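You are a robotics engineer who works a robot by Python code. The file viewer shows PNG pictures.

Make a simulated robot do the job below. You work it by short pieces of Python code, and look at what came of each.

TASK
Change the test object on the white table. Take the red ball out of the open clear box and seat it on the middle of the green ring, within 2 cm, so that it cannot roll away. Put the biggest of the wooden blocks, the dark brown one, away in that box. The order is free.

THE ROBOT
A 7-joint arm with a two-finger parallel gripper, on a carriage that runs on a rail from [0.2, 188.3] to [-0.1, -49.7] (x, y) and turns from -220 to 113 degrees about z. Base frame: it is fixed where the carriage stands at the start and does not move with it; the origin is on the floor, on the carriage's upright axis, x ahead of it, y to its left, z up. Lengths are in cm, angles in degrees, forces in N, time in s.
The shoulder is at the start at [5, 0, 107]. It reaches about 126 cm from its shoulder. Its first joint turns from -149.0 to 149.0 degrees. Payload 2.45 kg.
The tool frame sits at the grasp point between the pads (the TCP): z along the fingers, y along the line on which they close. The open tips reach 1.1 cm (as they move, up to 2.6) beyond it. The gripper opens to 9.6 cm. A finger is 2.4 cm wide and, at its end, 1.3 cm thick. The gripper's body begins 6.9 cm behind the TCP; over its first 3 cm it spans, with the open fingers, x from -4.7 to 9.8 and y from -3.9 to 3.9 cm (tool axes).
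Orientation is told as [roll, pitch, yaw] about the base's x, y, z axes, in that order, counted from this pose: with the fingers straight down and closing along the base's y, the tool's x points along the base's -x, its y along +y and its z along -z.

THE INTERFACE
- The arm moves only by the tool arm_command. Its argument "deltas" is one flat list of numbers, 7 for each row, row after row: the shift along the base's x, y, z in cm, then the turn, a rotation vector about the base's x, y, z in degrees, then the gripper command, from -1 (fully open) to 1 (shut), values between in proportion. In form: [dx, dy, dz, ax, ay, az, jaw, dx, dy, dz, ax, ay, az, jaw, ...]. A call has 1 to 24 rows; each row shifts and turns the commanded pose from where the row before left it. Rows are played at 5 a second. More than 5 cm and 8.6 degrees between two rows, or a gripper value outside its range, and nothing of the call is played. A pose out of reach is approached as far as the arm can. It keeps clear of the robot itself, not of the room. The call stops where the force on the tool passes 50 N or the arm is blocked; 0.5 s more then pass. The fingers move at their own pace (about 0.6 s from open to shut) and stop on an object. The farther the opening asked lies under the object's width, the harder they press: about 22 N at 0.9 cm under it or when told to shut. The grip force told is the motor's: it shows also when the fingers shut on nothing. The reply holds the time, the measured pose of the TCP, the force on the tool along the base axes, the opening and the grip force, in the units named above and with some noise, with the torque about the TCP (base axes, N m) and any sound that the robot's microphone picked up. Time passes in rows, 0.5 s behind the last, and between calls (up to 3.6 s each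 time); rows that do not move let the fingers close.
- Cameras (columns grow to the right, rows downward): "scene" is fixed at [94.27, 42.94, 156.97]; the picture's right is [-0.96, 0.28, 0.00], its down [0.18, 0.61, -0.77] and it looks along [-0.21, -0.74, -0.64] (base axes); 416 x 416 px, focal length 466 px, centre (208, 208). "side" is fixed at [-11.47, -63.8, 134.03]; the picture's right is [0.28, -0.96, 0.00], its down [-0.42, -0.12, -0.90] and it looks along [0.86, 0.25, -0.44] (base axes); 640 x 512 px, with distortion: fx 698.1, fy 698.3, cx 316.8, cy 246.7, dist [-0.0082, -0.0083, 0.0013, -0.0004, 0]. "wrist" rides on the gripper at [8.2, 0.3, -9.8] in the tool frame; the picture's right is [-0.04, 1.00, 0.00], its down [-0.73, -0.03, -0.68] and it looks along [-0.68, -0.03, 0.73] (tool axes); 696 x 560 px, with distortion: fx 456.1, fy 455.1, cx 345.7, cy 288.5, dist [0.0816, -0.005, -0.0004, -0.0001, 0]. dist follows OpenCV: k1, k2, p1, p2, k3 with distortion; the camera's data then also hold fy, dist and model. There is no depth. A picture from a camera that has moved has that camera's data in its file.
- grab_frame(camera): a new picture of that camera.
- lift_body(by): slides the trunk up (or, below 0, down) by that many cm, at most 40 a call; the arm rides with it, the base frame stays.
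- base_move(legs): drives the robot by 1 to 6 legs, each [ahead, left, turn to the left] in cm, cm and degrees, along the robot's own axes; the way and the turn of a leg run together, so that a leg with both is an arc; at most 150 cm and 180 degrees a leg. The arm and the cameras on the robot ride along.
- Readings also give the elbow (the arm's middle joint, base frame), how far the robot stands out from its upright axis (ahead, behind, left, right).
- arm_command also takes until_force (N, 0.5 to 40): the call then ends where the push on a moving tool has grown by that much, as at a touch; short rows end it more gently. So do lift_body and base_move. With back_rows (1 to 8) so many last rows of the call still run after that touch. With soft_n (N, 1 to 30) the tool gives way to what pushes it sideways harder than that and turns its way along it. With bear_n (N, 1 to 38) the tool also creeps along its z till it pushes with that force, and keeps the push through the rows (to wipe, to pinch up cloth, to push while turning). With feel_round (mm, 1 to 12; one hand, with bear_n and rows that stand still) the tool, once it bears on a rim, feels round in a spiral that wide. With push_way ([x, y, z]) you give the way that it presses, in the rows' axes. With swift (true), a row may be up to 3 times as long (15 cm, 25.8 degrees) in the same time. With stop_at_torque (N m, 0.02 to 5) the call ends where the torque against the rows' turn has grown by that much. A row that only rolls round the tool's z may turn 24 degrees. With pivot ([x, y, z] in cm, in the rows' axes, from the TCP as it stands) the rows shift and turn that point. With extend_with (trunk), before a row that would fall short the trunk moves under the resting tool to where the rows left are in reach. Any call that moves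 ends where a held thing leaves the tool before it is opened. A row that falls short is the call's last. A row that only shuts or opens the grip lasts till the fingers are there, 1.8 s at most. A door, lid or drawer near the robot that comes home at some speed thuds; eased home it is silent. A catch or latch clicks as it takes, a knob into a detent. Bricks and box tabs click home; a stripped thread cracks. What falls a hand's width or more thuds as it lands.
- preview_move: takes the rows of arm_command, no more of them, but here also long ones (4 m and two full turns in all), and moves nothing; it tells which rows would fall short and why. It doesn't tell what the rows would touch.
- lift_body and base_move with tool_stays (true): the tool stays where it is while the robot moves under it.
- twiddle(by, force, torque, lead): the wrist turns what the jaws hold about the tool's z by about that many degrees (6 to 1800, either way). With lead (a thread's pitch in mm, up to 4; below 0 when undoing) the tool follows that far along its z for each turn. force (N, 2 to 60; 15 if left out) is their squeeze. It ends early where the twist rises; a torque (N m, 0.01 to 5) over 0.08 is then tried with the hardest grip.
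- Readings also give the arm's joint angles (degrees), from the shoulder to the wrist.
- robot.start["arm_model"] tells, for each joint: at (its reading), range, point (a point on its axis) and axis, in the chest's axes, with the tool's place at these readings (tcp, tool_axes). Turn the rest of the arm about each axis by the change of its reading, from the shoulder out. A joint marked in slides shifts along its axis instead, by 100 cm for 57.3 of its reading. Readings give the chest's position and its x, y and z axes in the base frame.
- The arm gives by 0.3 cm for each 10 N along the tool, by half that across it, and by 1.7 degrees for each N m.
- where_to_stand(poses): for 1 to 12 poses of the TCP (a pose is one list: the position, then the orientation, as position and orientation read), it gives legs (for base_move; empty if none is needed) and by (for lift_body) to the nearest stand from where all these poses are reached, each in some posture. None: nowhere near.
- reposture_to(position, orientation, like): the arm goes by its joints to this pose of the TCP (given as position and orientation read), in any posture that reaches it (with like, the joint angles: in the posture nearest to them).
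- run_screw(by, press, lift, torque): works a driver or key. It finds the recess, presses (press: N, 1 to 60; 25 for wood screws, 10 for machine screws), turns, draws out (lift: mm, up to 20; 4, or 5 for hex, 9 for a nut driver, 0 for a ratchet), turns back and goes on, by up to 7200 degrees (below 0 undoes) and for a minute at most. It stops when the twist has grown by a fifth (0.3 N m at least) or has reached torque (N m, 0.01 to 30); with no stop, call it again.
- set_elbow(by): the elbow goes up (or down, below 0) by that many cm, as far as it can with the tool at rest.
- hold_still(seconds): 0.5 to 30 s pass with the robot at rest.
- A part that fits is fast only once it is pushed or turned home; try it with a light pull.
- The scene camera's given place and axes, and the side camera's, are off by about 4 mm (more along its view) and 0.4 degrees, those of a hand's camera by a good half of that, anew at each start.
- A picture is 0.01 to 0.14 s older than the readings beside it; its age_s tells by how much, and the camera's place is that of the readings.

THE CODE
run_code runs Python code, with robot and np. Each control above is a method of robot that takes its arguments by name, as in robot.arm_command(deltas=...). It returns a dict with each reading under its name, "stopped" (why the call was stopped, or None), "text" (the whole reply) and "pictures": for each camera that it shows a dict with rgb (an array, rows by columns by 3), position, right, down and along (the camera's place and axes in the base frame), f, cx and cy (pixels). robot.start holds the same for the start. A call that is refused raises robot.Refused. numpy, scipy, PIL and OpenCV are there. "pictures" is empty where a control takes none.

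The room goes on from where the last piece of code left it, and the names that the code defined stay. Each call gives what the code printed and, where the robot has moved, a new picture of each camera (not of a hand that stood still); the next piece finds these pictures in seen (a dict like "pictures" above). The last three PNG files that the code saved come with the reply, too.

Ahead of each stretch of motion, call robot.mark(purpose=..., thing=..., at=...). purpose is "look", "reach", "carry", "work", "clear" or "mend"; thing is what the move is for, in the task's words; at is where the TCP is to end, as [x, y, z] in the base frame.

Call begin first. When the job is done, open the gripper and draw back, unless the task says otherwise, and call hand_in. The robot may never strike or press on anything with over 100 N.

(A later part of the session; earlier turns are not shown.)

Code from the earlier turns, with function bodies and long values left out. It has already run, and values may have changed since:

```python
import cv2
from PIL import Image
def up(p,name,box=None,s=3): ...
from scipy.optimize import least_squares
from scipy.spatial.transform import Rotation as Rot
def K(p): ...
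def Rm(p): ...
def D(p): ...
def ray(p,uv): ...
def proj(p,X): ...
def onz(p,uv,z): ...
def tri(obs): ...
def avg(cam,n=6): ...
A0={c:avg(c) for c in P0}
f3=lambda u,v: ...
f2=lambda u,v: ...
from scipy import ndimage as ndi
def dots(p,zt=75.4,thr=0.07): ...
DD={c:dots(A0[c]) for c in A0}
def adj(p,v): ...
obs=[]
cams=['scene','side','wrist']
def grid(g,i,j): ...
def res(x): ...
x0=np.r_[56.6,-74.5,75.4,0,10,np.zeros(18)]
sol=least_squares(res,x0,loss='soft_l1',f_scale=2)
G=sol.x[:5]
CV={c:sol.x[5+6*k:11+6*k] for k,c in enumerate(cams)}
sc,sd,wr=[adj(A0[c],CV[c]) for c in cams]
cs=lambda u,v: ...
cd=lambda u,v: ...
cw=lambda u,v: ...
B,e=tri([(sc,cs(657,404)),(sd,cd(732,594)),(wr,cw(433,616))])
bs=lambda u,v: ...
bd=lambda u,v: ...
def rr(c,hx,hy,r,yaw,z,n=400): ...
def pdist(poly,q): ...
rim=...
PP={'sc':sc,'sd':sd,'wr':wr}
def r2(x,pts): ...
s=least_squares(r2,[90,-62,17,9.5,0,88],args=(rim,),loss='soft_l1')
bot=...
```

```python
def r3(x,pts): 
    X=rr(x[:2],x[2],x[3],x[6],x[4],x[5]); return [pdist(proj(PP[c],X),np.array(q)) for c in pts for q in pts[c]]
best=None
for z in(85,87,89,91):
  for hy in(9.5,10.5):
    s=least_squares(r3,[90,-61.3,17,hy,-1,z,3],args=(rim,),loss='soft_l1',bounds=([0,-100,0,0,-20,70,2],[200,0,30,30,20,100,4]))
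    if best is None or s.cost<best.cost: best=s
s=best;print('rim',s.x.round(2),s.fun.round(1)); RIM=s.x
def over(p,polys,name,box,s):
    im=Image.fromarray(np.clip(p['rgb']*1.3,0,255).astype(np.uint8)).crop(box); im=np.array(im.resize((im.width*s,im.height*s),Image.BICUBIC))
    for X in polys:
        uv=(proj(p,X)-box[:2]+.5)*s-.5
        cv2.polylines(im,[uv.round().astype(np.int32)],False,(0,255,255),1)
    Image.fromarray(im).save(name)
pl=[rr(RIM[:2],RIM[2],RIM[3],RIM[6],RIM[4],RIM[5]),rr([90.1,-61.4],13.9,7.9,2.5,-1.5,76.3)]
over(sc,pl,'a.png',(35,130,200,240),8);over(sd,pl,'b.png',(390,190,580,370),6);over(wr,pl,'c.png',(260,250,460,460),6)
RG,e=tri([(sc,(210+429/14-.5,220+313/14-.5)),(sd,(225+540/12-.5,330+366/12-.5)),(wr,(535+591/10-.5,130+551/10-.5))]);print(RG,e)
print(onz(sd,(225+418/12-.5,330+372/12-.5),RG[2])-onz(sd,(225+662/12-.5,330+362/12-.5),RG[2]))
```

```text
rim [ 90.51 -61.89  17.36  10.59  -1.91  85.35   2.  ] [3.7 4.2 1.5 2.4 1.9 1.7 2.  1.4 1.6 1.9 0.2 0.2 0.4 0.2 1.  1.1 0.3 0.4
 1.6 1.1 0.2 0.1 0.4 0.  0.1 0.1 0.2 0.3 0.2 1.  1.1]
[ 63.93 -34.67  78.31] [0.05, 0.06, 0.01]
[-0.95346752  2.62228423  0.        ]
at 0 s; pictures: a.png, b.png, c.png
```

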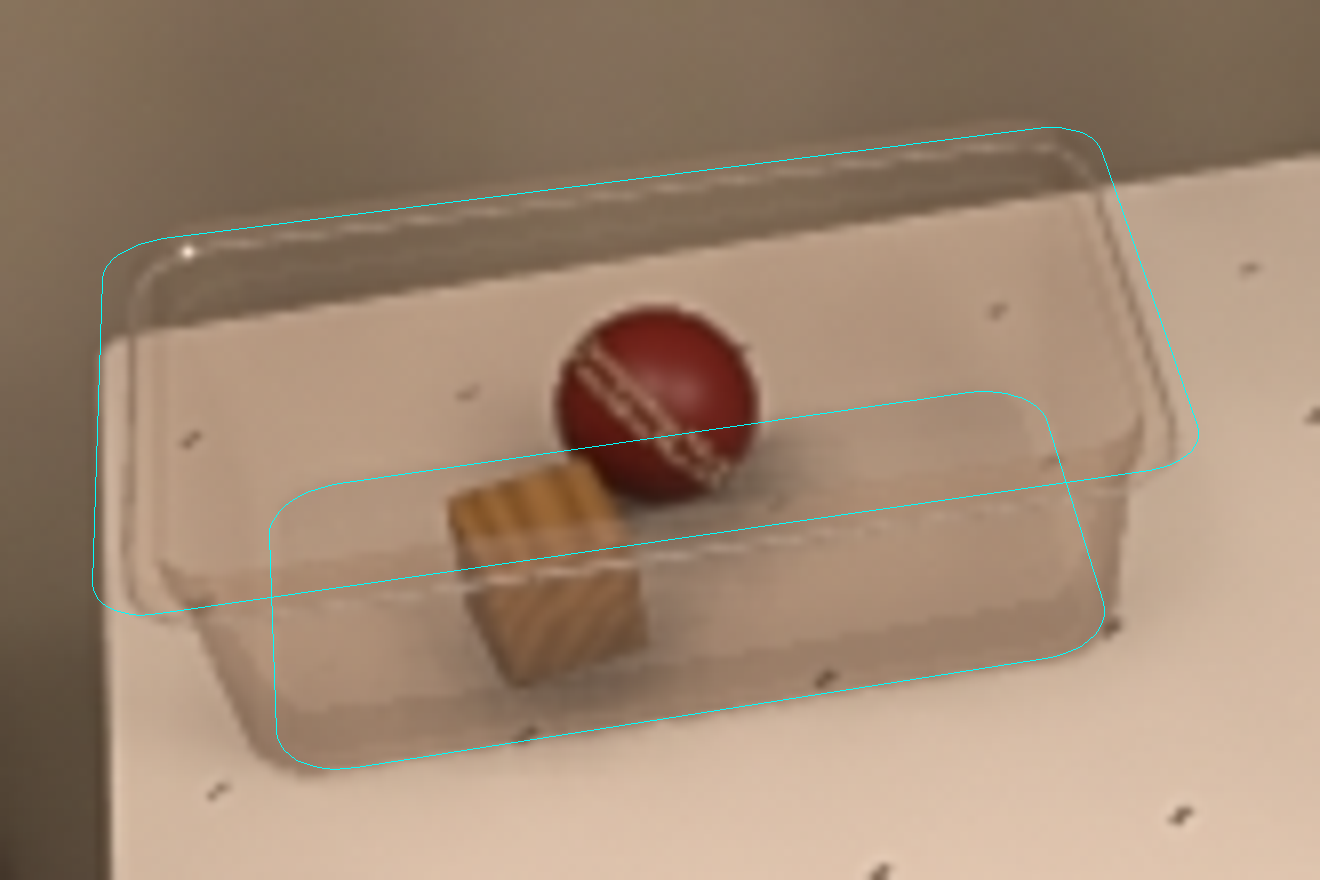

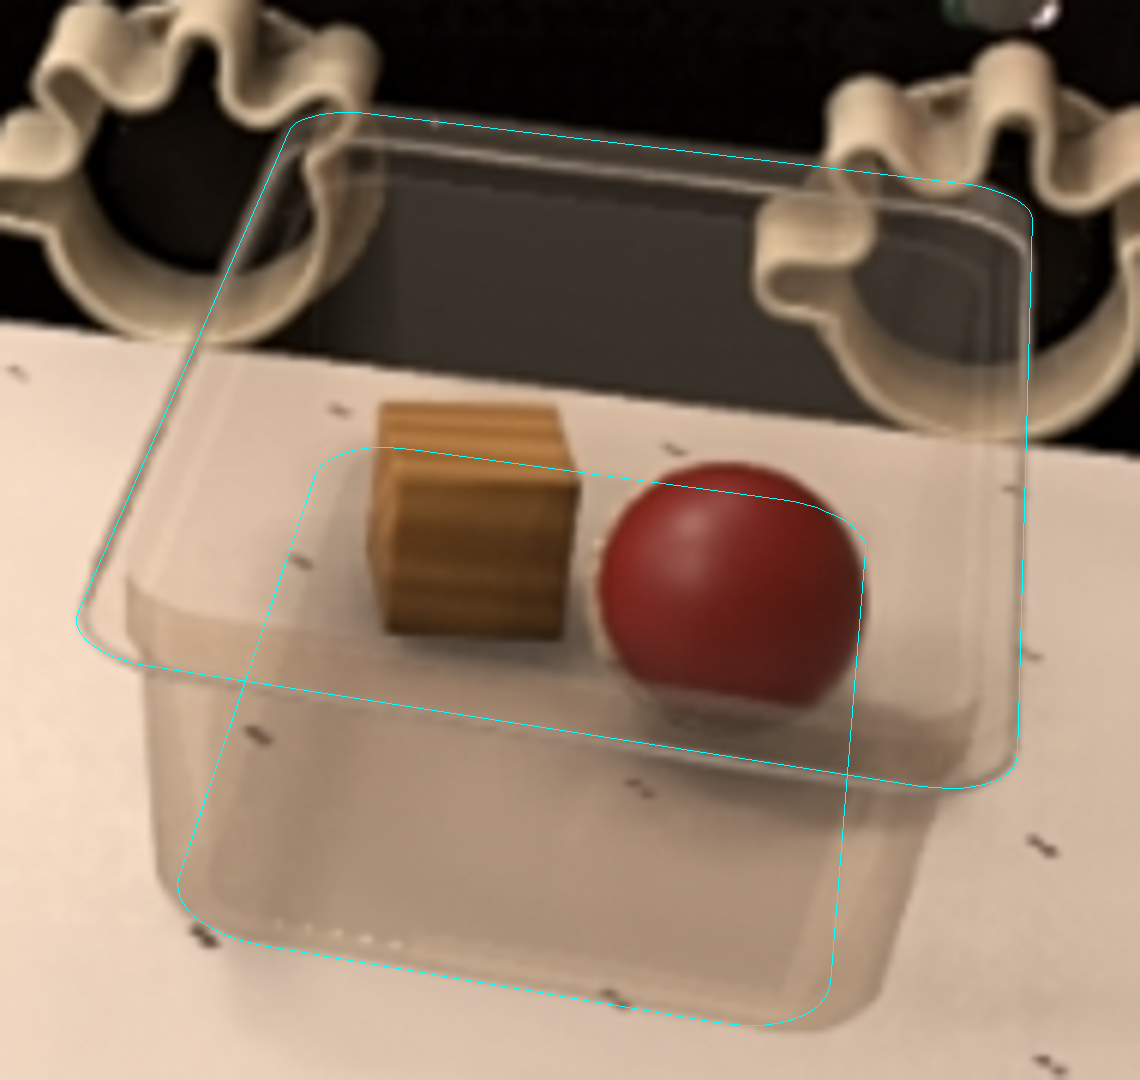

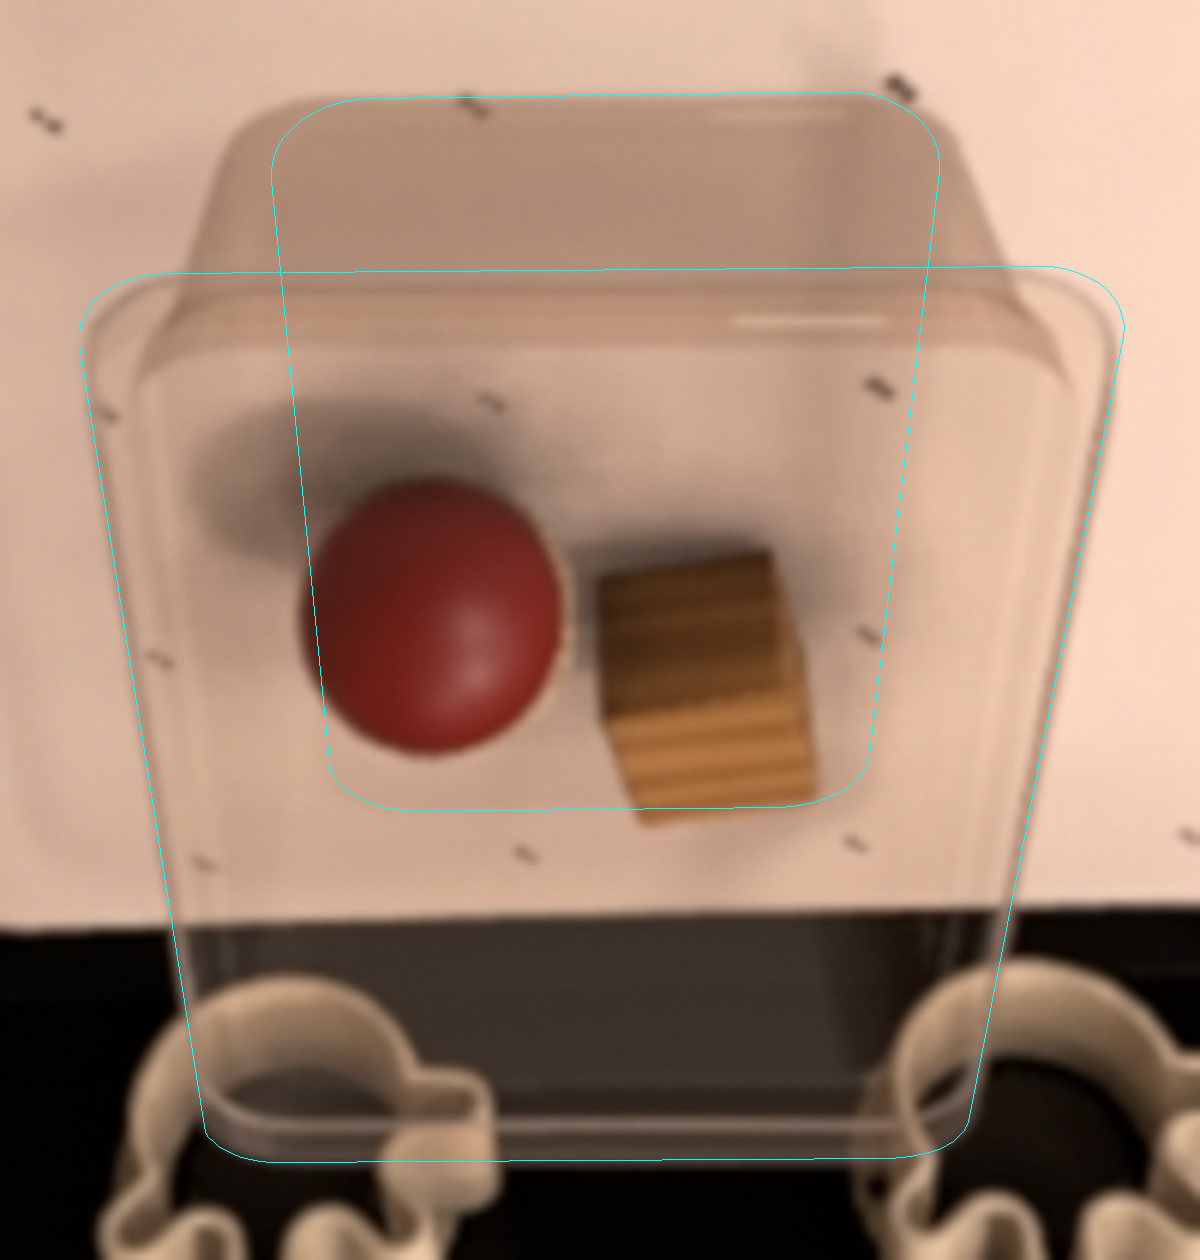

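```python
bead={'sc':[cs(*t) for t in[(128,400),(127,550),(1130,270),(1168,400),(600,565),(900,520),(400,595),(600,198),(300,240),(900,157)]],
'sd':[cd(*t) for t in[(150,450),(220,290),(90,590),(400,703),(700,757),(880,786),(1025,400),(1018,650),(600,166),(750,189)]],
'wr':[cw(*t) for t in[(100,480),(140,730),(178,950),(1100,450),(1050,700),(1005,930),(600,270),(300,270),(900,268),(600,1126),(800,1125)]]}
top={'sc':[cs(*t) for t in[(600,172),(300,210),(900,130),(300,572),(800,495),(1000,467)]],
'sd':[cd(*t) for t in[(600,131),(780,155),(300,630),(700,690),(850,712)]],
'wr':[cw(*t) for t in[(600,345),(300,345),(900,343),(600,1166),(800,1165)]]}
bd_=([0,-100,0,0,-20,70,2],[200,0,30,30,20,100,4])
s=least_squares(r3,[90,-61.8,16.5,10.5,-2,85,3],args=(bead,),loss='soft_l1',bounds=bd_);print(s.x.round(2),s.fun.round(1));BEAD=s.x
s=least_squares(r3,[90,-61.8,15.5,9.7,-2,86,3],args=(top,),loss='soft_l1',bounds=bd_);print(s.x.round(2),s.fun.round(1));TOP=s.x
def prev(rows):
    r=robot.preview_move(deltas=[float(v) for v in np.ravel(rows)]); print(r['text'])
prev([[45.9,-3.8,-18,0,0,90,-1],[0,0,-17,0,0,0,-1]])
prev([[45.9,-3.8,-18,0,0,-90,-1],[0,0,-17,0,0,0,-1]])
for yaw in(90,-90):
    print(robot.where_to_stand(poses=[[89.9,-65.8,80.5,0,0,yaw],[89.9,-65.8,97,0,0,yaw],[63.9,-34.7,82,0,0,yaw],[89.8,-4.4,81,0,0,yaw],[83,-64,81,0,0,yaw]])['text'])
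```

```text
[ 90.3  -61.84  16.66  10.69  -1.84  84.86   3.24] [0.3 0.  0.7 0.2 0.  0.1 0.1 0.5 0.9 0.2 0.  0.1 0.2 1.5 0.3 0.1 0.3 0.4
 0.3 0.6 0.5 0.5 0.1 0.2 0.  0.  0.1 0.5 0.  0.1 0. ]
[ 90.63 -61.78  16.13  10.29  -1.81  86.11   2.  ] [0.2 0.1 0.3 0.3 0.2 0.1 0.  0.6 0.  0.1 0.2 0.1 0.4 0.2 0.1 0.2]
would fall short: row 1, 2 (row 1: joint 3, 4 at its end (1 is at the shoulder); short by 3.9 cm and 7.0 degrees; no clear posture reaches the last pose from here; with extend_with the robot looks for a place from which the rows are in reach)
would fall short: row 1, 2 (row 1: joint 3, 4 at its end (1 is at the shoulder); short by 3.9 cm and 7.0 degrees; no clear posture reaches the last pose from here; with extend_with the robot looks for a place from which the rows are in reach)
legs: [[-0.04, -37.61, 0.0]]
by: 0.0
legs: [[-0.04, -37.61, 0.0]]
by: 0.0
at 0 s; pictures: scene, wrist, side
```

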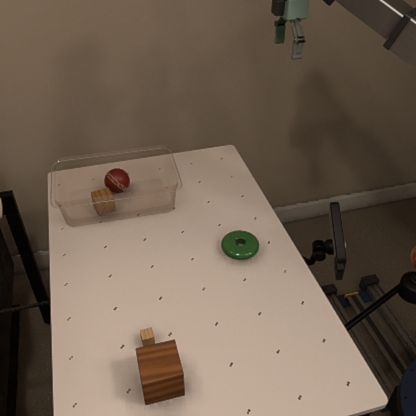

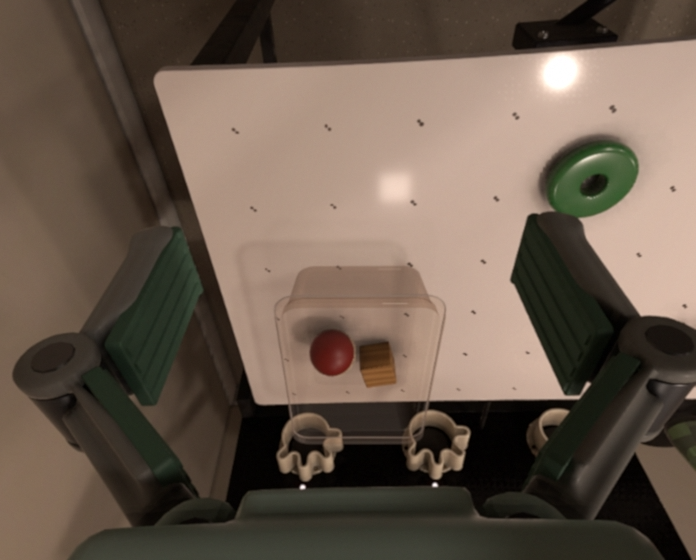

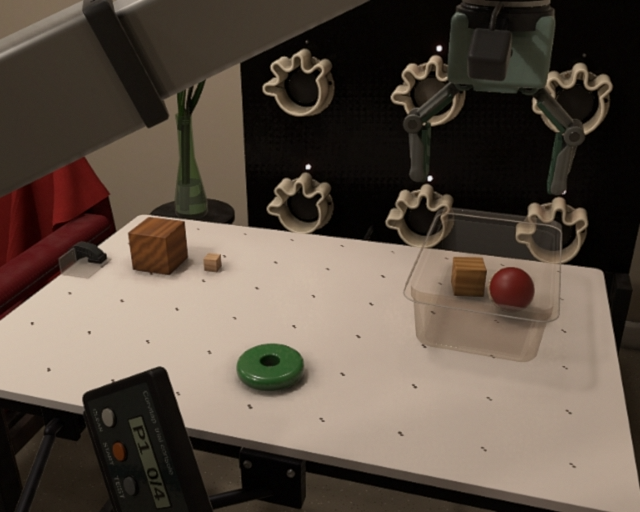

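```python
for a in[(1003,608),(1020,785)]:
    for b in[(325,735),(172,790)]:
        print(a,b,tri([(sc,f3(*a)),(sd,f2(*b))]))
for a in[(850,668),(1240,596)]: print('wall',onz(sc,f3(*a),0).round(1))
print('board',tri([(sd,f2(860,357)),(wr,f2(870,970))]),tri([(sd,f2(1128,384)),(wr,f2(605,973))]))
for z in(70,80,90,100): print('red thing',z,onz(sc,f3(1245,770),z).round(1),proj(sd,onz(sc,f3(1245,770),z)).round())
print('clip',onz(sd,f2(205,525),76.3).round(1),onz(sd,f2(125,548),76.3).round(1))
print('vase',onz(sd,f2(383,430),70).round(1))
up(sc,'a.png',(290,170,416,416),5)
up(sc,'b.png',(250,0,416,100),6)
```

```text
(1003, 608) (325, 735) (array([ 43.44, -30.04,  90.1 ]), [0.34, 0.34])
(1003, 608) (172, 790) (array([ 41.03, -26.69,  89.89]), [3.69, 3.69])
(1020, 785) (325, 735) (array([ 48.7 , -22.25,  82.99]), [4.38, 4.38])
(1020, 785) (172, 790) (array([ 46.03, -18.44,  82.44]), [0.27, 0.27])
wall [   7.9 -119.2    0. ]
wall [ -68.4 -118.6    0. ]
board (array([128.24, -47.4 ,  83.44]), [0.04, 0.04]) (array([129.58, -74.27,  82.69]), [0.11, 0.11])
red thing 70 [ 18.3 -25.2  70. ] [[  2. 702.]]
red thing 80 [ 27.  -17.4  80. ] [[-27. 529.]]
red thing 90 [35.7 -9.6 90. ] [[-52. 380.]]
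red thing 100 [ 44.4  -1.8 100. ] [[-73. 250.]]
clip [87.3  6.1 76.3] [81.4 10.5 76.3]
vase [125.4   7.   70. ]
at 0 s; pictures: a.png, b.png
```

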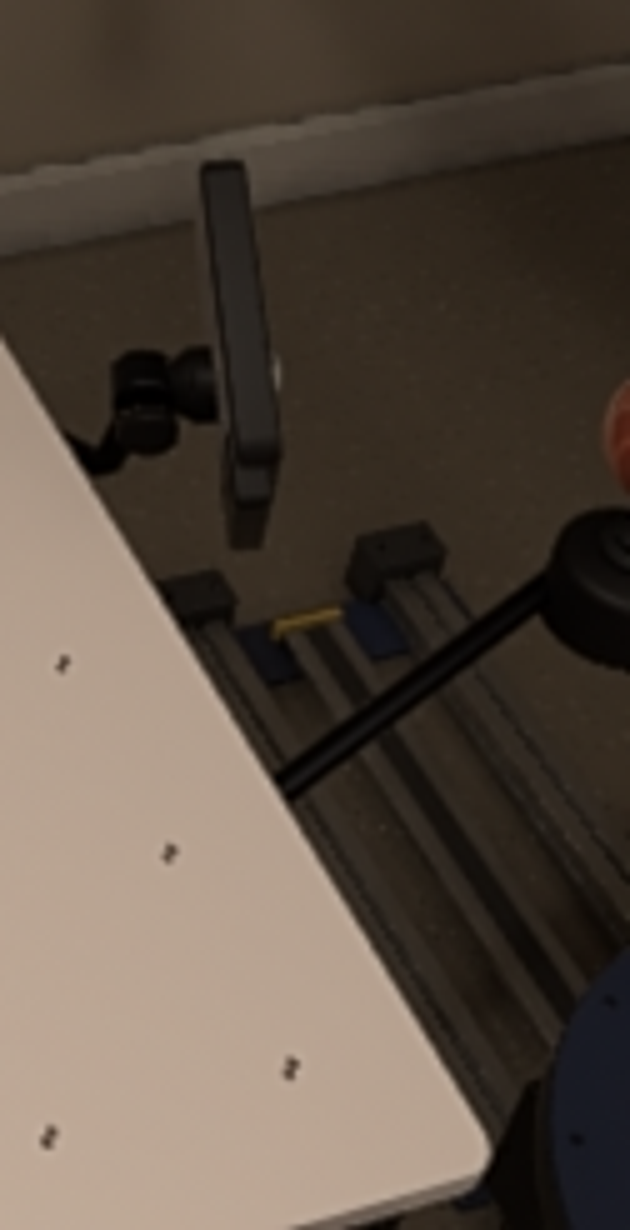

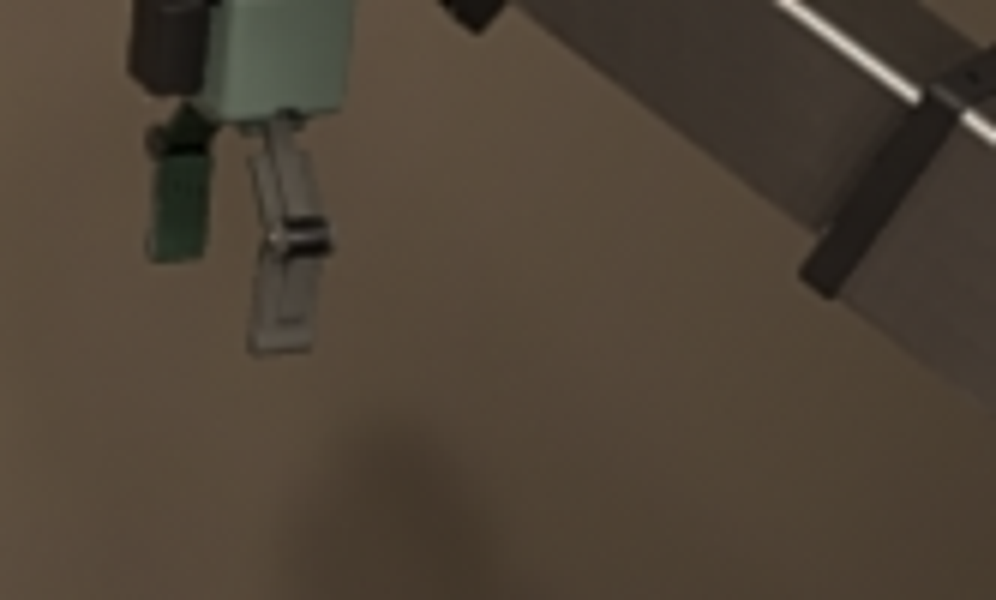

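```python
def plane(p,a,b):
    o,d1=ray(p,a);_,d2=ray(p,b);n=np.cross(d1,d2);return o,n/np.linalg.norm(n)
o,n=plane(sd,f2(100,870),f2(32,1010))
for a in[(1042,983),(1200,865),(1238,860)]:
    oo,d=ray(sc,f3(*a)); t=(o-oo)@n/(d@n); print((oo+t*d).round(1))
print('base disc',[onz(sc,f3(1200,1215),z).round(1) for z in(20,30,40)])
for X in[(89.9,-65.8,80.5),(89.9,-65.8,96),(63.9,-34.7,82),(89.8,-4.4,81.5),(84.8,-62.5,96)]:
    print(X,[round(float(np.linalg.norm(np.array(X)+[0,0,21.66]-[4.9,by,107.05])),1) for by in(0,-10,-15)])
```

```text
[47.1 -9.2 71.1]
[ 30.2 -15.2  72.4]
[ 25.9 -15.7  71. ]
base disc [array([ 17.7, -10.1,  20. ]), array([23.2, -6.3, 30. ]), array([28.8, -2.4, 40. ])]
(89.9, -65.8, 80.5) [107.6, 101.8, 99.1]
(89.9, -65.8, 96) [108.0, 102.2, 99.6]
(63.9, -34.7, 82) [68.5, 64.1, 62.3]
(89.8, -4.4, 81.5) [85.1, 85.2, 85.6]
(84.8, -62.5, 96) [102.0, 96.2, 93.6]
at 0 s; pictures: none, as the robot has not moved
```

```python
def show(r):
    print({k:r[k] for k in('stopped','clock','position','orientation','wrist_force','torque','finger_gap','grasp_force','joint angles','robot x, y, heading','chest position') if k in r})
    for l in r['text'].split('\n'):
        if any(w in l.lower() for w in('sound','short','thud','click','heard')): print(l)
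def bez(P,t):
    P=[np.array(p,float) for p in P]
    while len(P)>1: P=[a*(1-t)+b*t for a,b in zip(P[:-1],P[1:])]
    return P[0]
def ease(n,ramp=0.25):
    t=(np.arange(n)+.5)/n; v=np.minimum(1,np.minimum(t,1-t)/ramp); v=np.sin(v*np.pi/2); return np.r_[0,np.cumsum(v)]/v.sum()
def path(pts,n,jaw,dyaw=0,ramp=0.25):
    pts=np.array(pts); L=np.r_[0,np.cumsum(np.linalg.norm(np.diff(pts,axis=0),axis=1))]
    s=ease(n,ramp); X=np.array([np.interp(s*L[-1],L,pts[:,k]) for k in range(3)]).T
    rows=np.zeros((n,7)); rows[:,:3]=np.diff(X,axis=0); rows[:,5]=np.diff(s)*dyaw; rows[:,6]=jaw
    assert np.linalg.norm(rows[:,:3],axis=1).max()<5 and abs(rows[:,5]).max()<8.6,(np.linalg.norm(rows[:,:3],axis=1).max(),abs(rows[:,5]).max())
    return rows
def curve(P): return [bez(P,t) for t in np.linspace(0,1,80)]
fl=lambda rows:[float(v) for v in np.ravel(rows)]
H=np.array([B[0],B[1],92.0])
robot.mark(purpose='reach',thing='red ball',at=[float(B[0]),float(B[1]),80.6])
r=robot.base_move(legs=[[0,-12,0]]); show(r)
if r['stopped'] is None:
    p=np.array(r['position'])
    rows=path(curve([p,[70,-69,112],H+[0,0,12],H]),17,-1,dyaw=-90-r['orientation'][2])
    t=robot.preview_move(deltas=fl(rows))['text'];print(t)
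    if 'would fall short' not in t:
        r=robot.arm_command(deltas=fl(rows)); show(r)
```

```text
{'stopped': None, 'clock': 1.4, 'position': [44.04, -74.14, 115.08], 'orientation': [0.0, 0.0, 0.0], 'wrist_force': [-0.9, 1.2, 0.0], 'torque': [0.03, 0.0, 0.0], 'finger_gap': 9.62, 'grasp_force': 0.0, 'joint angles': [57.8, 112.1, 9.5, 9.5, 0.0, -112.1, -57.8], 'robot x, y, heading': [-0.41, -12.17, -0.1], 'chest position': [-0.02, -12.08, 107.0]}
every row is in reach
{'stopped': None, 'clock': 5.3, 'position': [90.2, -65.61, 92.2], 'orientation': [-0.3, -0.1, -90.1], 'wrist_force': [-0.3, 0.1, 0.1], 'torque': [-0.03, 0.03, -0.02], 'finger_gap': 9.62, 'grasp_force': 0.0, 'joint angles': [32.2, 93.9, 15.7, 15.7, -0.2, -94.0, 57.9], 'robot x, y, heading': [0.01, -12.24, -0.1], 'chest position': [-0.01, -12.11, 107.0]}
at 5 s; pictures: scene, wrist, side
```

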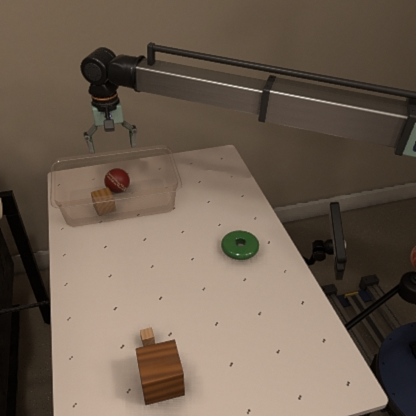

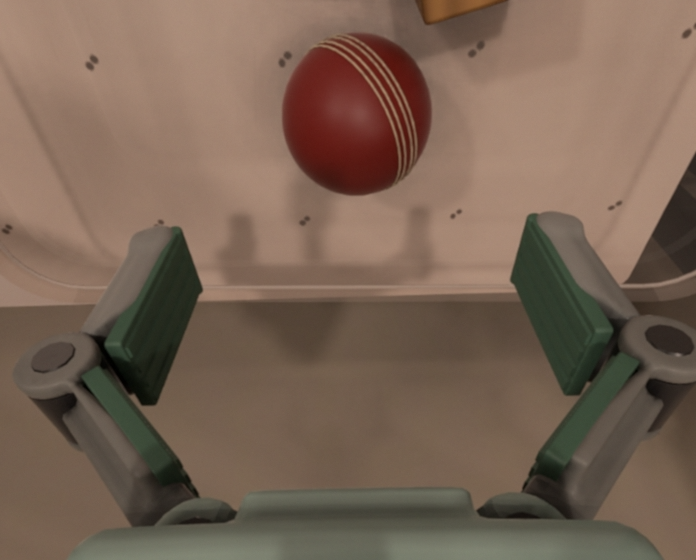

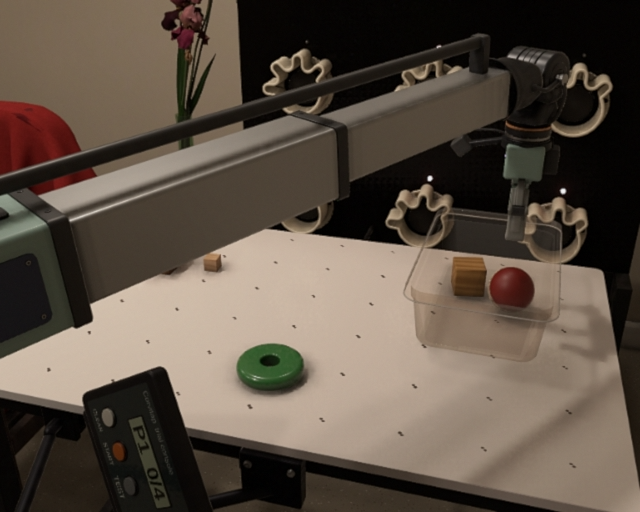

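```python
def wadj(p,yaw):
    R=Rot.from_euler('z',yaw,degrees=True); v=CV['wrist']; return adj(p,np.r_[R.apply(v[:3]),R.apply(v[3:])])
def ballcone(p,roi=None,sat=1.9):
    im=p['rgb'].astype(float); m=(im[...,0]>sat*im[...,1])&(im[...,0]>25)&(im[...,2]>0.72*im[...,1])
    if roi is not None:
        mm=np.zeros_like(m); mm[roi[1]:roi[3],roi[0]:roi[2]]=1; m&=mm
    m=ndi.binary_opening(m); m=ndi.binary_closing(m,iterations=6)|m
    L,n=ndi.label(m); k=np.argmax(np.bincount(L.ravel())[1:])+1; m=ndi.binary_fill_holes(L==k)
    c=max(cv2.findContours(m.astype(np.uint8),cv2.RETR_EXTERNAL,cv2.CHAIN_APPROX_NONE)[0],key=len)[:,0]
    d=np.array([ray(p,q)[1] for q in c]); a0=d.mean(0)
    s=least_squares(lambda x:(np.arccos(np.clip(d@(np.r_[x[:3]]/np.linalg.norm(x[:3])),-1,1))-x[3])*p['f'],np.r_[a0,0.1],loss='cauchy')
    return s.x[:3]/np.linalg.norm(s.x[:3]),s.x[3]+.5/p['f']
g=robot.grab_frame(camera='wrist'); w=g['pictures']['wrist']; print(g.get('position'),w['position'])
for q in(w,wadj(w,-90)):
    a,al=ballcone(q); o=q['position']; t=(80.3-o[2])/a[2]; print((o+t*a).round(2),'r',t*np.sin(al))
    print('fingertip mid', [onz(q,uv,92.2-1.1).round(2) for uv in[(181,227),(202,290),(531,214),(511,279)]])
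    for uv in[(92,62),(285,59),(476,48),(305,221),(456,214),(615,205)]:
        X=onz(q,uv,G[2]); i=round((X[0]-G[0])/G[4]);j=round((X[1]-G[1])/G[4]); print((X-grid(G,i,j)).round(2),end=' ')
    print()
    print(tri([(q,proj(q,o+t*a)[0]),(sd,cd(732,594)),(sc,cs(657,404))]))
```

```text
None [ 90.44 -57.44 101.87]
[ 89.68 -66.73  80.3 ] r 2.693477693613583
fingertip mid [array([ 85.39, -64.87,  91.1 ]), array([ 85.34, -67.33,  91.1 ]), array([ 95.19, -64.83,  91.1 ]), array([ 95.14, -67.24,  91.1 ])]
[ 0.62 -0.73  0.  ] [ 0.52 -0.85  0.  ] [ 0.28 -0.87  0.  ] [ 0.41 -0.87  0.  ] [ 0.51 -0.8   0.  ] [ 0.45 -0.71  0.  ] 
(array([ 89.81, -66.13,  80.38]), [0.54, 0.31, 0.32])
[ 89.62 -66.42  80.3 ] r 2.6784259585055654
fingertip mid [array([ 85.34, -64.52,  91.1 ]), array([ 85.3 , -66.94,  91.1 ]), array([ 95.03, -64.51,  91.1 ]), array([ 94.98, -66.89,  91.1 ])]
[ 0.67 -0.43  0.  ] [ 0.49 -0.56  0.  ] [ 0.22 -0.59  0.  ] [ 0.39 -0.52  0.  ] [ 0.44 -0.48  0.  ] [ 0.38 -0.42  0.  ] 
(array([ 89.79, -66.01,  80.38]), [0.38, 0.2, 0.27])
at 5 s; pictures: none, as the robot has not moved
```

```python
def avgw(n=6):
    ps=[robot.grab_frame(camera='wrist')['pictures']['wrist'] for i in range(n)]
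    q=dict(ps[-1])
    for k in('rgb','position','right','down','along'): q[k]=np.mean([np.array(p[k],float) for p in ps],0)
    print('pose spread',np.std([p['position'] for p in ps],0).round(2))
    return q
W1=avgw()
def ballcone(p,roi=None,sat=1.8,cl=10):
    im=p['rgb'].astype(float); m=(im[...,0]>sat*im[...,1])&(im[...,0]>25)&(im[...,2]>0.72*im[...,1])
    if roi is not None:
        mm=np.zeros_like(m); mm[roi[1]:roi[3],roi[0]:roi[2]]=1; m&=mm
    m=ndi.binary_opening(m)
    ys,xs=np.nonzero(m); h=cv2.convexHull(np.c_[xs,ys].astype(np.int32)); mm=np.zeros(m.shape,np.uint8); cv2.fillPoly(mm,[h],1)
    c=max(cv2.findContours(mm,cv2.RETR_EXTERNAL,cv2.CHAIN_APPROX_NONE)[0],key=len)[:,0]
    d=np.array([ray(p,q)[1] for q in c]); a0=d.mean(0)
    s=least_squares(lambda x:(np.arccos(np.clip(d@(np.r_[x[:3]]/np.linalg.norm(x[:3])),-1,1))-x[3])*p['f'],np.r_[a0,0.1],loss='cauchy')
    return s.x[:3]/np.linalg.norm(s.x[:3]),s.x[3]+.5/p['f']
a,al=ballcone(W1,(270,25,445,205)); uvb=proj(W1,W1['position']+20*a)[0]; print(uvb,al)
views=[dict(p=A0['scene'],m='scene',yaw=0,obs=[t[1:] for t in obs if t[0]=='scene'],ball=cs(657,404)),
       dict(p=A0['side'],m='side',yaw=0,obs=[t[1:] for t in obs if t[0]=='side'],ball=cd(732,594)),
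       dict(p=A0['wrist'],m='wrist',yaw=0,obs=[t[1:] for t in obs if t[0]=='wrist'],ball=cw(433,616))]
def gobs(p,uvs):
    o=[]
    for uv in uvs:
        X=onz(p,uv,G[2]); o.append((round((X[0]-G[0])/G[4]),round((X[1]-G[1])/G[4]),np.array(uv,float)))
    return o
views.append(dict(p=W1,m='wrist',yaw=-90,obs=gobs(W1,[(92,62),(285,59),(476.5,48.5),(305,221),(456,214),(615,205),(7,229)]),ball=uvb))
def cam_of(x,k):
    V=views[k]; v=x[8+6*cams.index(V['m']):][:6]; R=Rot.from_euler('z',V['yaw'],degrees=True)
    v=np.r_[R.apply(v[:3]),R.apply(v[3:])]
    if V['m']=='wrist': v=v+x[26+6*(k-2):][:6]
    return adj(V['p'],v)
def resB(x):
    r=[]
    for k,V in enumerate(views):
        q=cam_of(x,k)
        r+=list(((proj(q,[grid(x[:5],t[0],t[1]) for t in V['obs']])-np.array([t[2] for t in V['obs']]))/0.5).ravel())
        if V.get('ball') is not None: r+=list((proj(q,x[5:8])[0]-V['ball'])/0.5)
    for k,c in enumerate(cams):
        v=x[8+6*k:14+6*k]; s=0.6 if c=='wrist' else 1
        r+=list(v[:3]/(0.3*s))+list(v[3:]/(0.3*s))
    r+=list(x[26:]/0.12)
    return np.array(r)
def bundle():
    x0=np.r_[G,B,np.ravel([CV[c] for c in cams]),np.zeros(6*(len(views)-2))]
    s=least_squares(resB,x0,loss='soft_l1',f_scale=2); x=s.x
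    print('grid',x[:5].round(3),'ball',x[5:8].round(2)); print(x[8:].reshape(-1,6).round(2)); return x
x=bundle()
print('r',np.linalg.norm(x[5:8]-cam_of(x,3)['position'])*np.sin(al))
q=cam_of(x,3);print([onz(q,uv,92.2-1.1).round(2) for uv in[(181,227),(202,290),(531,214),(511,279)]])
```

```text
pose spread [0. 0. 0.]
[355.95580564 119.19336277] 0.147068026759189
grid [ 56.523 -74.658  75.969   0.349   9.977] ball [ 90.02 -66.12  79.98]
[[ 0.21  0.1   0.43 -0.17  0.22  0.12]
 [ 0.43  0.08 -0.15  0.22 -0.05  0.02]
 [-0.34 -0.37 -0.08  0.07  0.11 -0.05]
 [-0.06 -0.09 -0.08  0.14 -0.05  0.  ]
 [-0.03  0.06  0.05  0.11  0.1  -0.03]]
r 3.468553004043772
[array([ 85.  , -64.39,  91.1 ]), array([ 84.95, -66.83,  91.1 ]), array([ 94.74, -64.36,  91.1 ]), array([ 94.69, -66.74,  91.1 ])]
at 5 s; pictures: none, as the robot has not moved
```

```python
up(W1,'a.png',(120,200,240,320),8); up(W1,'b.png',(490,190,610,310),8)
tips=np.array([(180,227),(202,290),(531,214),(511,279)],float)
W0=A0['wrist']; T0=np.array([44.09-0.1,-62.02,107.05+8.15])
print(W0['position']-T0)
T0=W0['position']-np.array([-8.2,0.3,9.8])
resB0=resB
def resB(x):
    y=x[:-3]; r=resB0(y); a,b,zz=x[-3:]
    q=adj(W0,y[20:26])
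    X=T0+np.array([[-a,-b,-zz],[a,-b,-zz],[-a,b,-zz],[a,b,-zz]])
    return np.r_[r,((proj(q,X)-tips)/2.5).ravel(),(b-4.81)/0.05]
def bundle():
    x0=np.r_[G,B,np.ravel([CV[c] for c in cams]),np.zeros(6*(len(views)-2)),1.2,4.81,1.0]
    s=least_squares(resB,x0,loss='soft_l1',f_scale=2); x=s.x
    print('grid',x[:5].round(3),'ball',x[5:8].round(2),'tips',x[-3:].round(2),s.fun[-9:].round(1)); print(x[8:-3].reshape(-1,6).round(2)); return x[:-3]
x=bundle()
```

```text
[-8.09  0.49  9.72]
grid [ 56.612 -74.649  75.948   0.329   9.981] ball [ 90.12 -66.13  79.96] tips [1.2  4.83 0.93] [ 0.2 -0.1  0.3 -0.1 -0.2  0.1  0.3  0.3  0.3]
[[ 0.32  0.13  0.44 -0.17  0.21  0.1 ]
 [ 0.5   0.12 -0.15  0.23 -0.05 -0.  ]
 [-0.26 -0.23 -0.08  0.07  0.12 -0.07]
 [-0.05 -0.18 -0.08  0.12 -0.06 -0.01]
 [-0.06  0.12  0.04  0.14  0.11 -0.03]]
at 5 s; pictures: a.png, b.png
```

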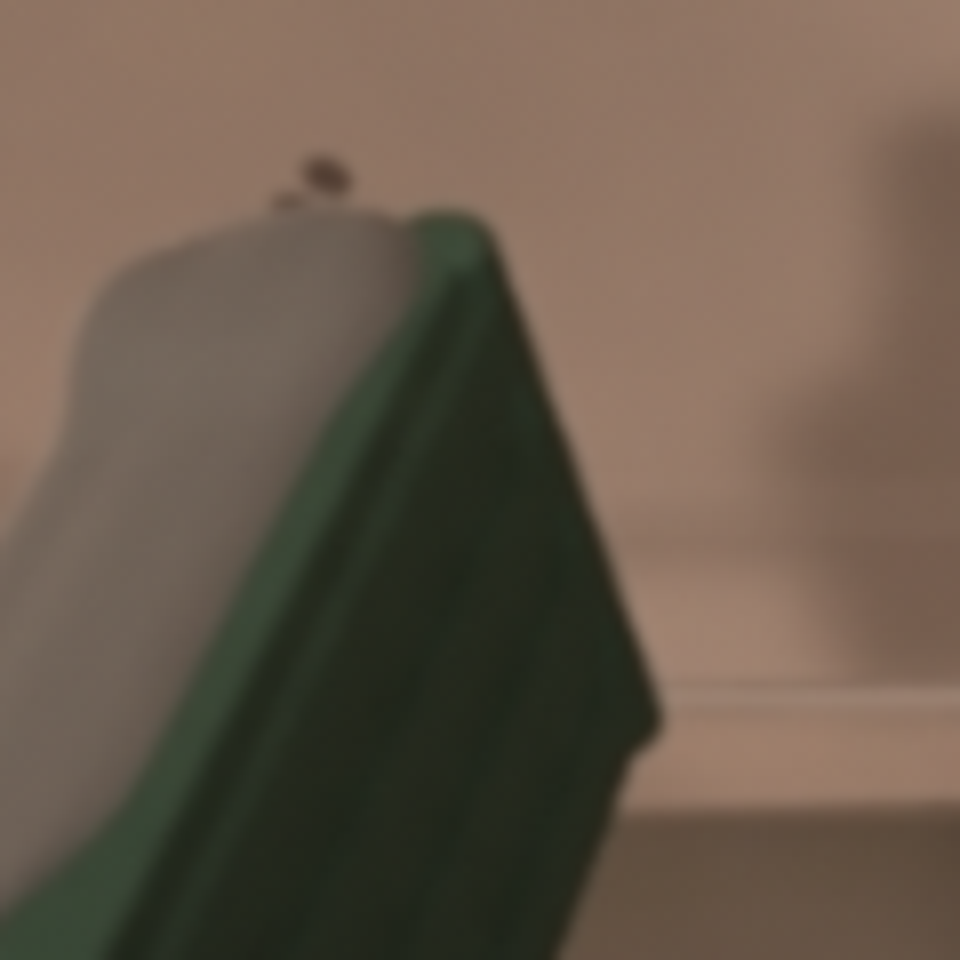

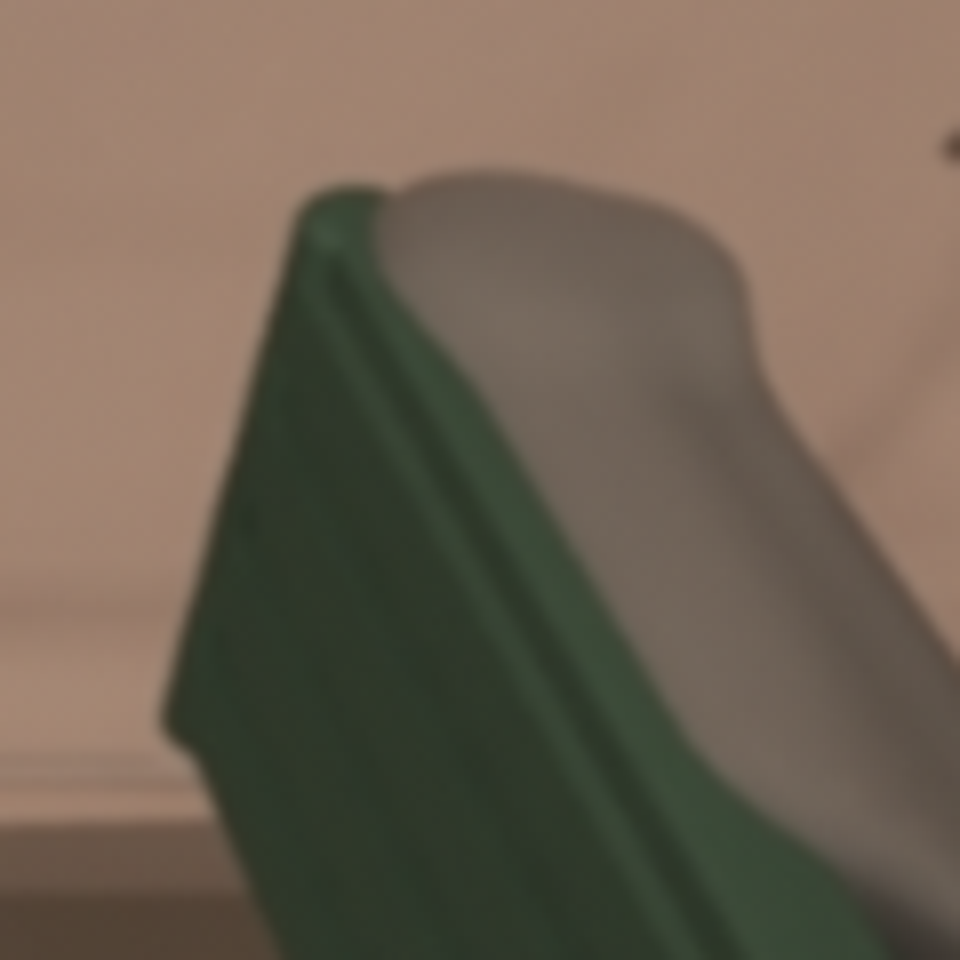

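```python
B=x[5:8].copy()
robot.mark(purpose='reach',thing='red ball',at=[90.1,-66.1,80.3])
p=np.array([90.14,-65.63,92.12]); T=np.array([90.12,-66.1,80.3])
rows=path(curve([p,T+[0,0,6],T]),7,-1,ramp=0.4)
rows=np.vstack([rows,[[0,0,0,0,0,0,-1],[0,0,0,0,0,0,-0.55],[0,0,0,0,0,0,1],[0,0,0,0,0,0,1]]])
r=robot.arm_command(deltas=fl(rows)); show(r)
```

```text
{'stopped': None, 'clock': 8.3, 'position': [90.09, -66.17, 80.35], 'orientation': [-0.2, -0.1, -90.1], 'wrist_force': [0.3, 0.4, 0.3], 'torque': [0.0, -0.02, 0.02], 'finger_gap': 7.11, 'grasp_force': 21.9, 'joint angles': [32.5, 87.1, 15.8, 15.8, -0.2, -87.3, 57.6], 'robot x, y, heading': [0.01, -12.24, -0.1], 'chest position': [-0.02, -12.11, 107.0]}
at 8 s; pictures: scene, wrist, side
```

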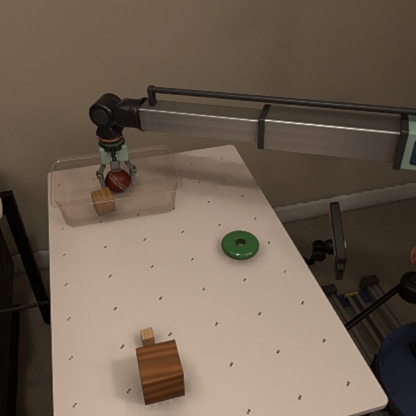

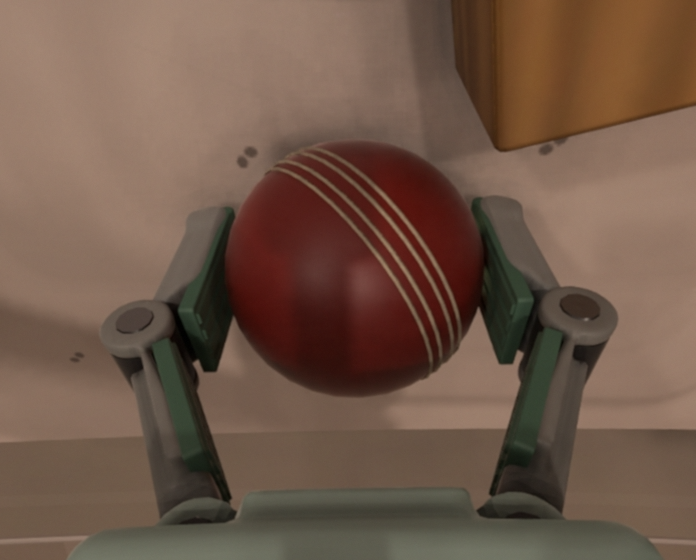

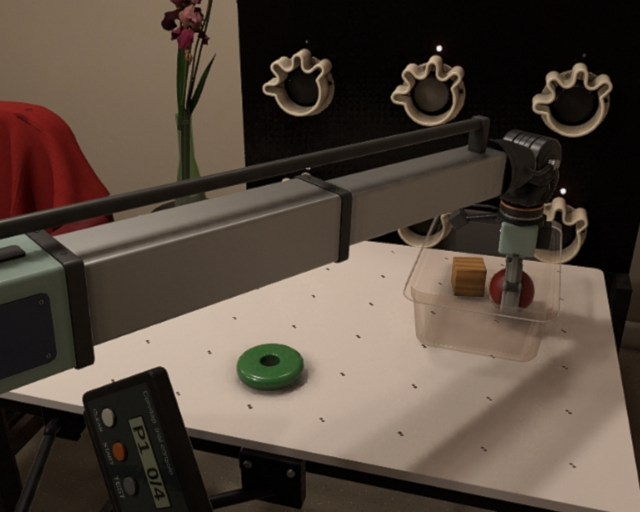

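```python
G=x[:5].copy(); CV={c:x[8+6*k:14+6*k].copy() for k,c in enumerate(cams)}
sc,sd,wr=[cam_of(x,k) for k in range(3)]
RG,e=tri([(sc,(210+429/14-.5,220+313/14-.5)),(sd,(225+540/12-.5,330+366/12-.5)),(wr,(535+591/10-.5,130+551/10-.5))]);print('ring',RG,e)
def inhand(w,roi=(222,130,488,402)):
    q=wadj(w,-90); a,al=ballcone(q,roi,sat=1.55); return q['position']+a*3.57/np.sin(al),al
print('ball now',inhand(seen['wrist']))
p=np.array(r['position']); Hh=np.array([RG[0],RG[1],84.3])
pts=curve([p,p+[0,0,3],p+[0,0,6]])+curve([p+[0,0,6],p+[0,0,14],p+[-3,3.5,14.2],(p+Hh)/2*[1,1,0]+[0,0,94.5]])+curve([(p+Hh)/2*[1,1,0]+[0,0,94.5],Hh+[3,-3.5,10.2],Hh+[0,0,8],Hh])
rows=path(pts,21,1)
print((p+np.cumsum(rows[:,:3],0)).round(1))
t=robot.preview_move(deltas=fl(rows))['text'];print(t)
```

```text
ring [ 64.01 -34.91  77.99] [0.05, 0.07, 0.01]
ball now (array([ 89.88272365, -66.39243224,  79.82470662]), np.float64(0.2698164820405523))
[[ 90.1 -66.2  80.8]
 [ 90.1 -66.2  82.3]
 [ 90.1 -66.2  84.6]
 [ 90.1 -66.1  87.4]
 [ 89.6 -65.6  90.6]
 [ 88.1 -63.9  92.9]
 [ 86.1 -61.4  93.9]
 [ 84.  -58.9  94.3]
 [ 81.9 -56.3  94.5]
 [ 79.7 -53.8  94.5]
 [ 77.6 -51.2  94.5]
 [ 75.5 -48.7  94.5]
 [ 73.4 -46.1  94.4]
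 [ 71.2 -43.5  94.1]
 [ 69.1 -41.   93.6]
 [ 67.1 -38.6  92.6]
 [ 65.4 -36.5  90.9]
 [ 64.4 -35.4  88.4]
 [ 64.1 -35.   86.2]
 [ 64.  -34.9  84.8]
 [ 64.  -34.9  84.3]]
every row is in reach
at 8 s; pictures: scene, wrist, side
```

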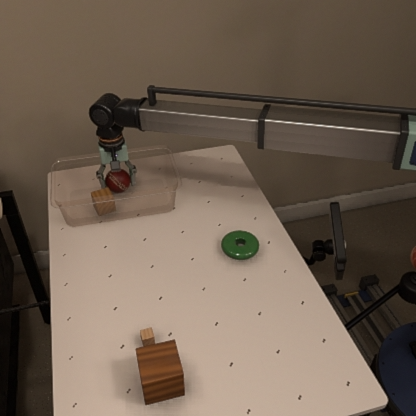

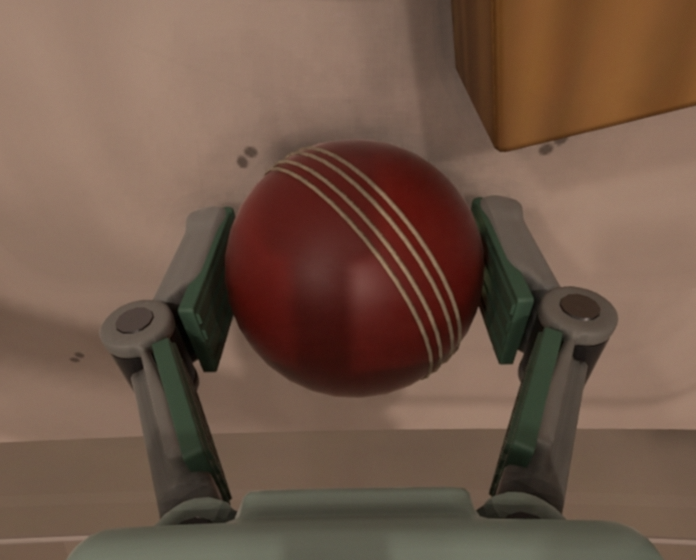

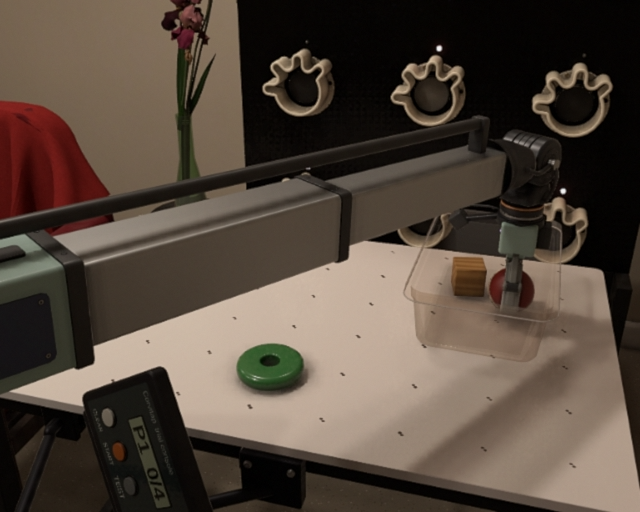

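```python
robot.mark(purpose='carry',thing='red ball',at=[float(RG[0]),float(RG[1]),81.7])
r=robot.arm_command(deltas=fl(rows)); show(r)
```

```text
{'stopped': None, 'clock': 13.1, 'position': [64.01, -34.99, 84.25], 'orientation': [-0.3, -0.1, -90.1], 'wrist_force': [-0.4, -0.2, -0.9], 'torque': [-0.02, 0.02, -0.01], 'finger_gap': 7.11, 'grasp_force': 21.8, 'joint angles': [21.1, 89.0, 5.0, 5.0, -0.2, -89.2, 69.0], 'robot x, y, heading': [0.01, -12.24, -0.1], 'chest position': [0.0, -12.11, 107.0]}
at 13 s; pictures: scene, wrist, side
```

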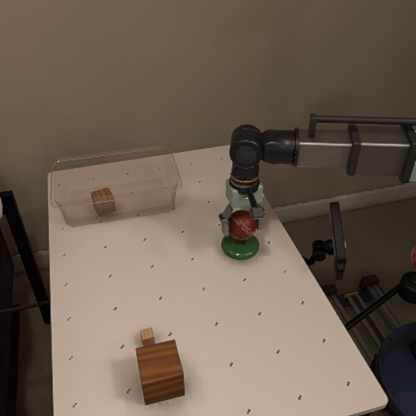

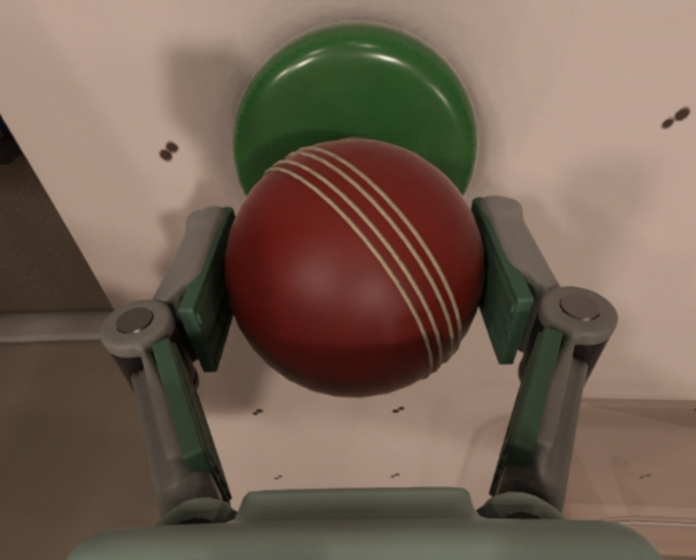

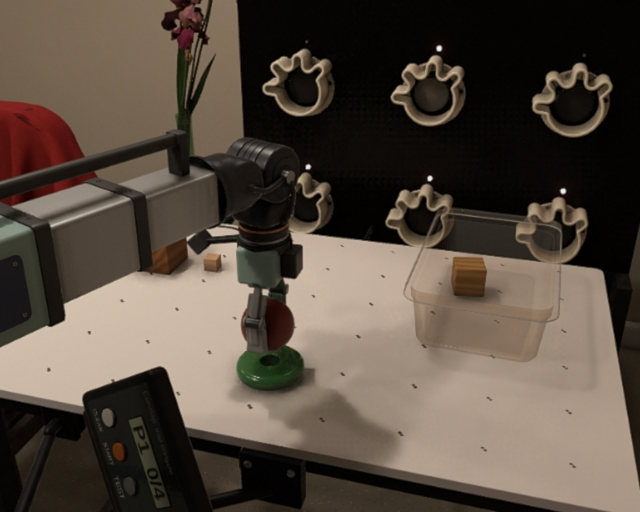

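```python
s1=adj(avg('scene',4),CV['scene']); s2=adj(avg('side',4),CV['side'])
def circ(p,C,R):
    d=C-p['position']; L=np.linalg.norm(d); d/=L; u=np.cross(d,[0,0,1]);u/=np.linalg.norm(u);v=np.cross(d,u)
    a=np.linspace(0,2*np.pi,60); return C+R*(np.outer(np.cos(a),u)+np.outer(np.sin(a),v))
C=np.array([RG[0],RG[1],83.85])
over(s1,[circ(s1,C,3.55)],'a.png',(210,195,275,270),12); over(s2,[circ(s2,C,3.55)],'b.png',(225,285,315,400),9)
print(inhand(seen['wrist']))
```

```text
(array([ 63.73750814, -35.11267069,  83.64391103]), np.float64(0.26866098439226693))
at 13 s; pictures: a.png, b.png
```

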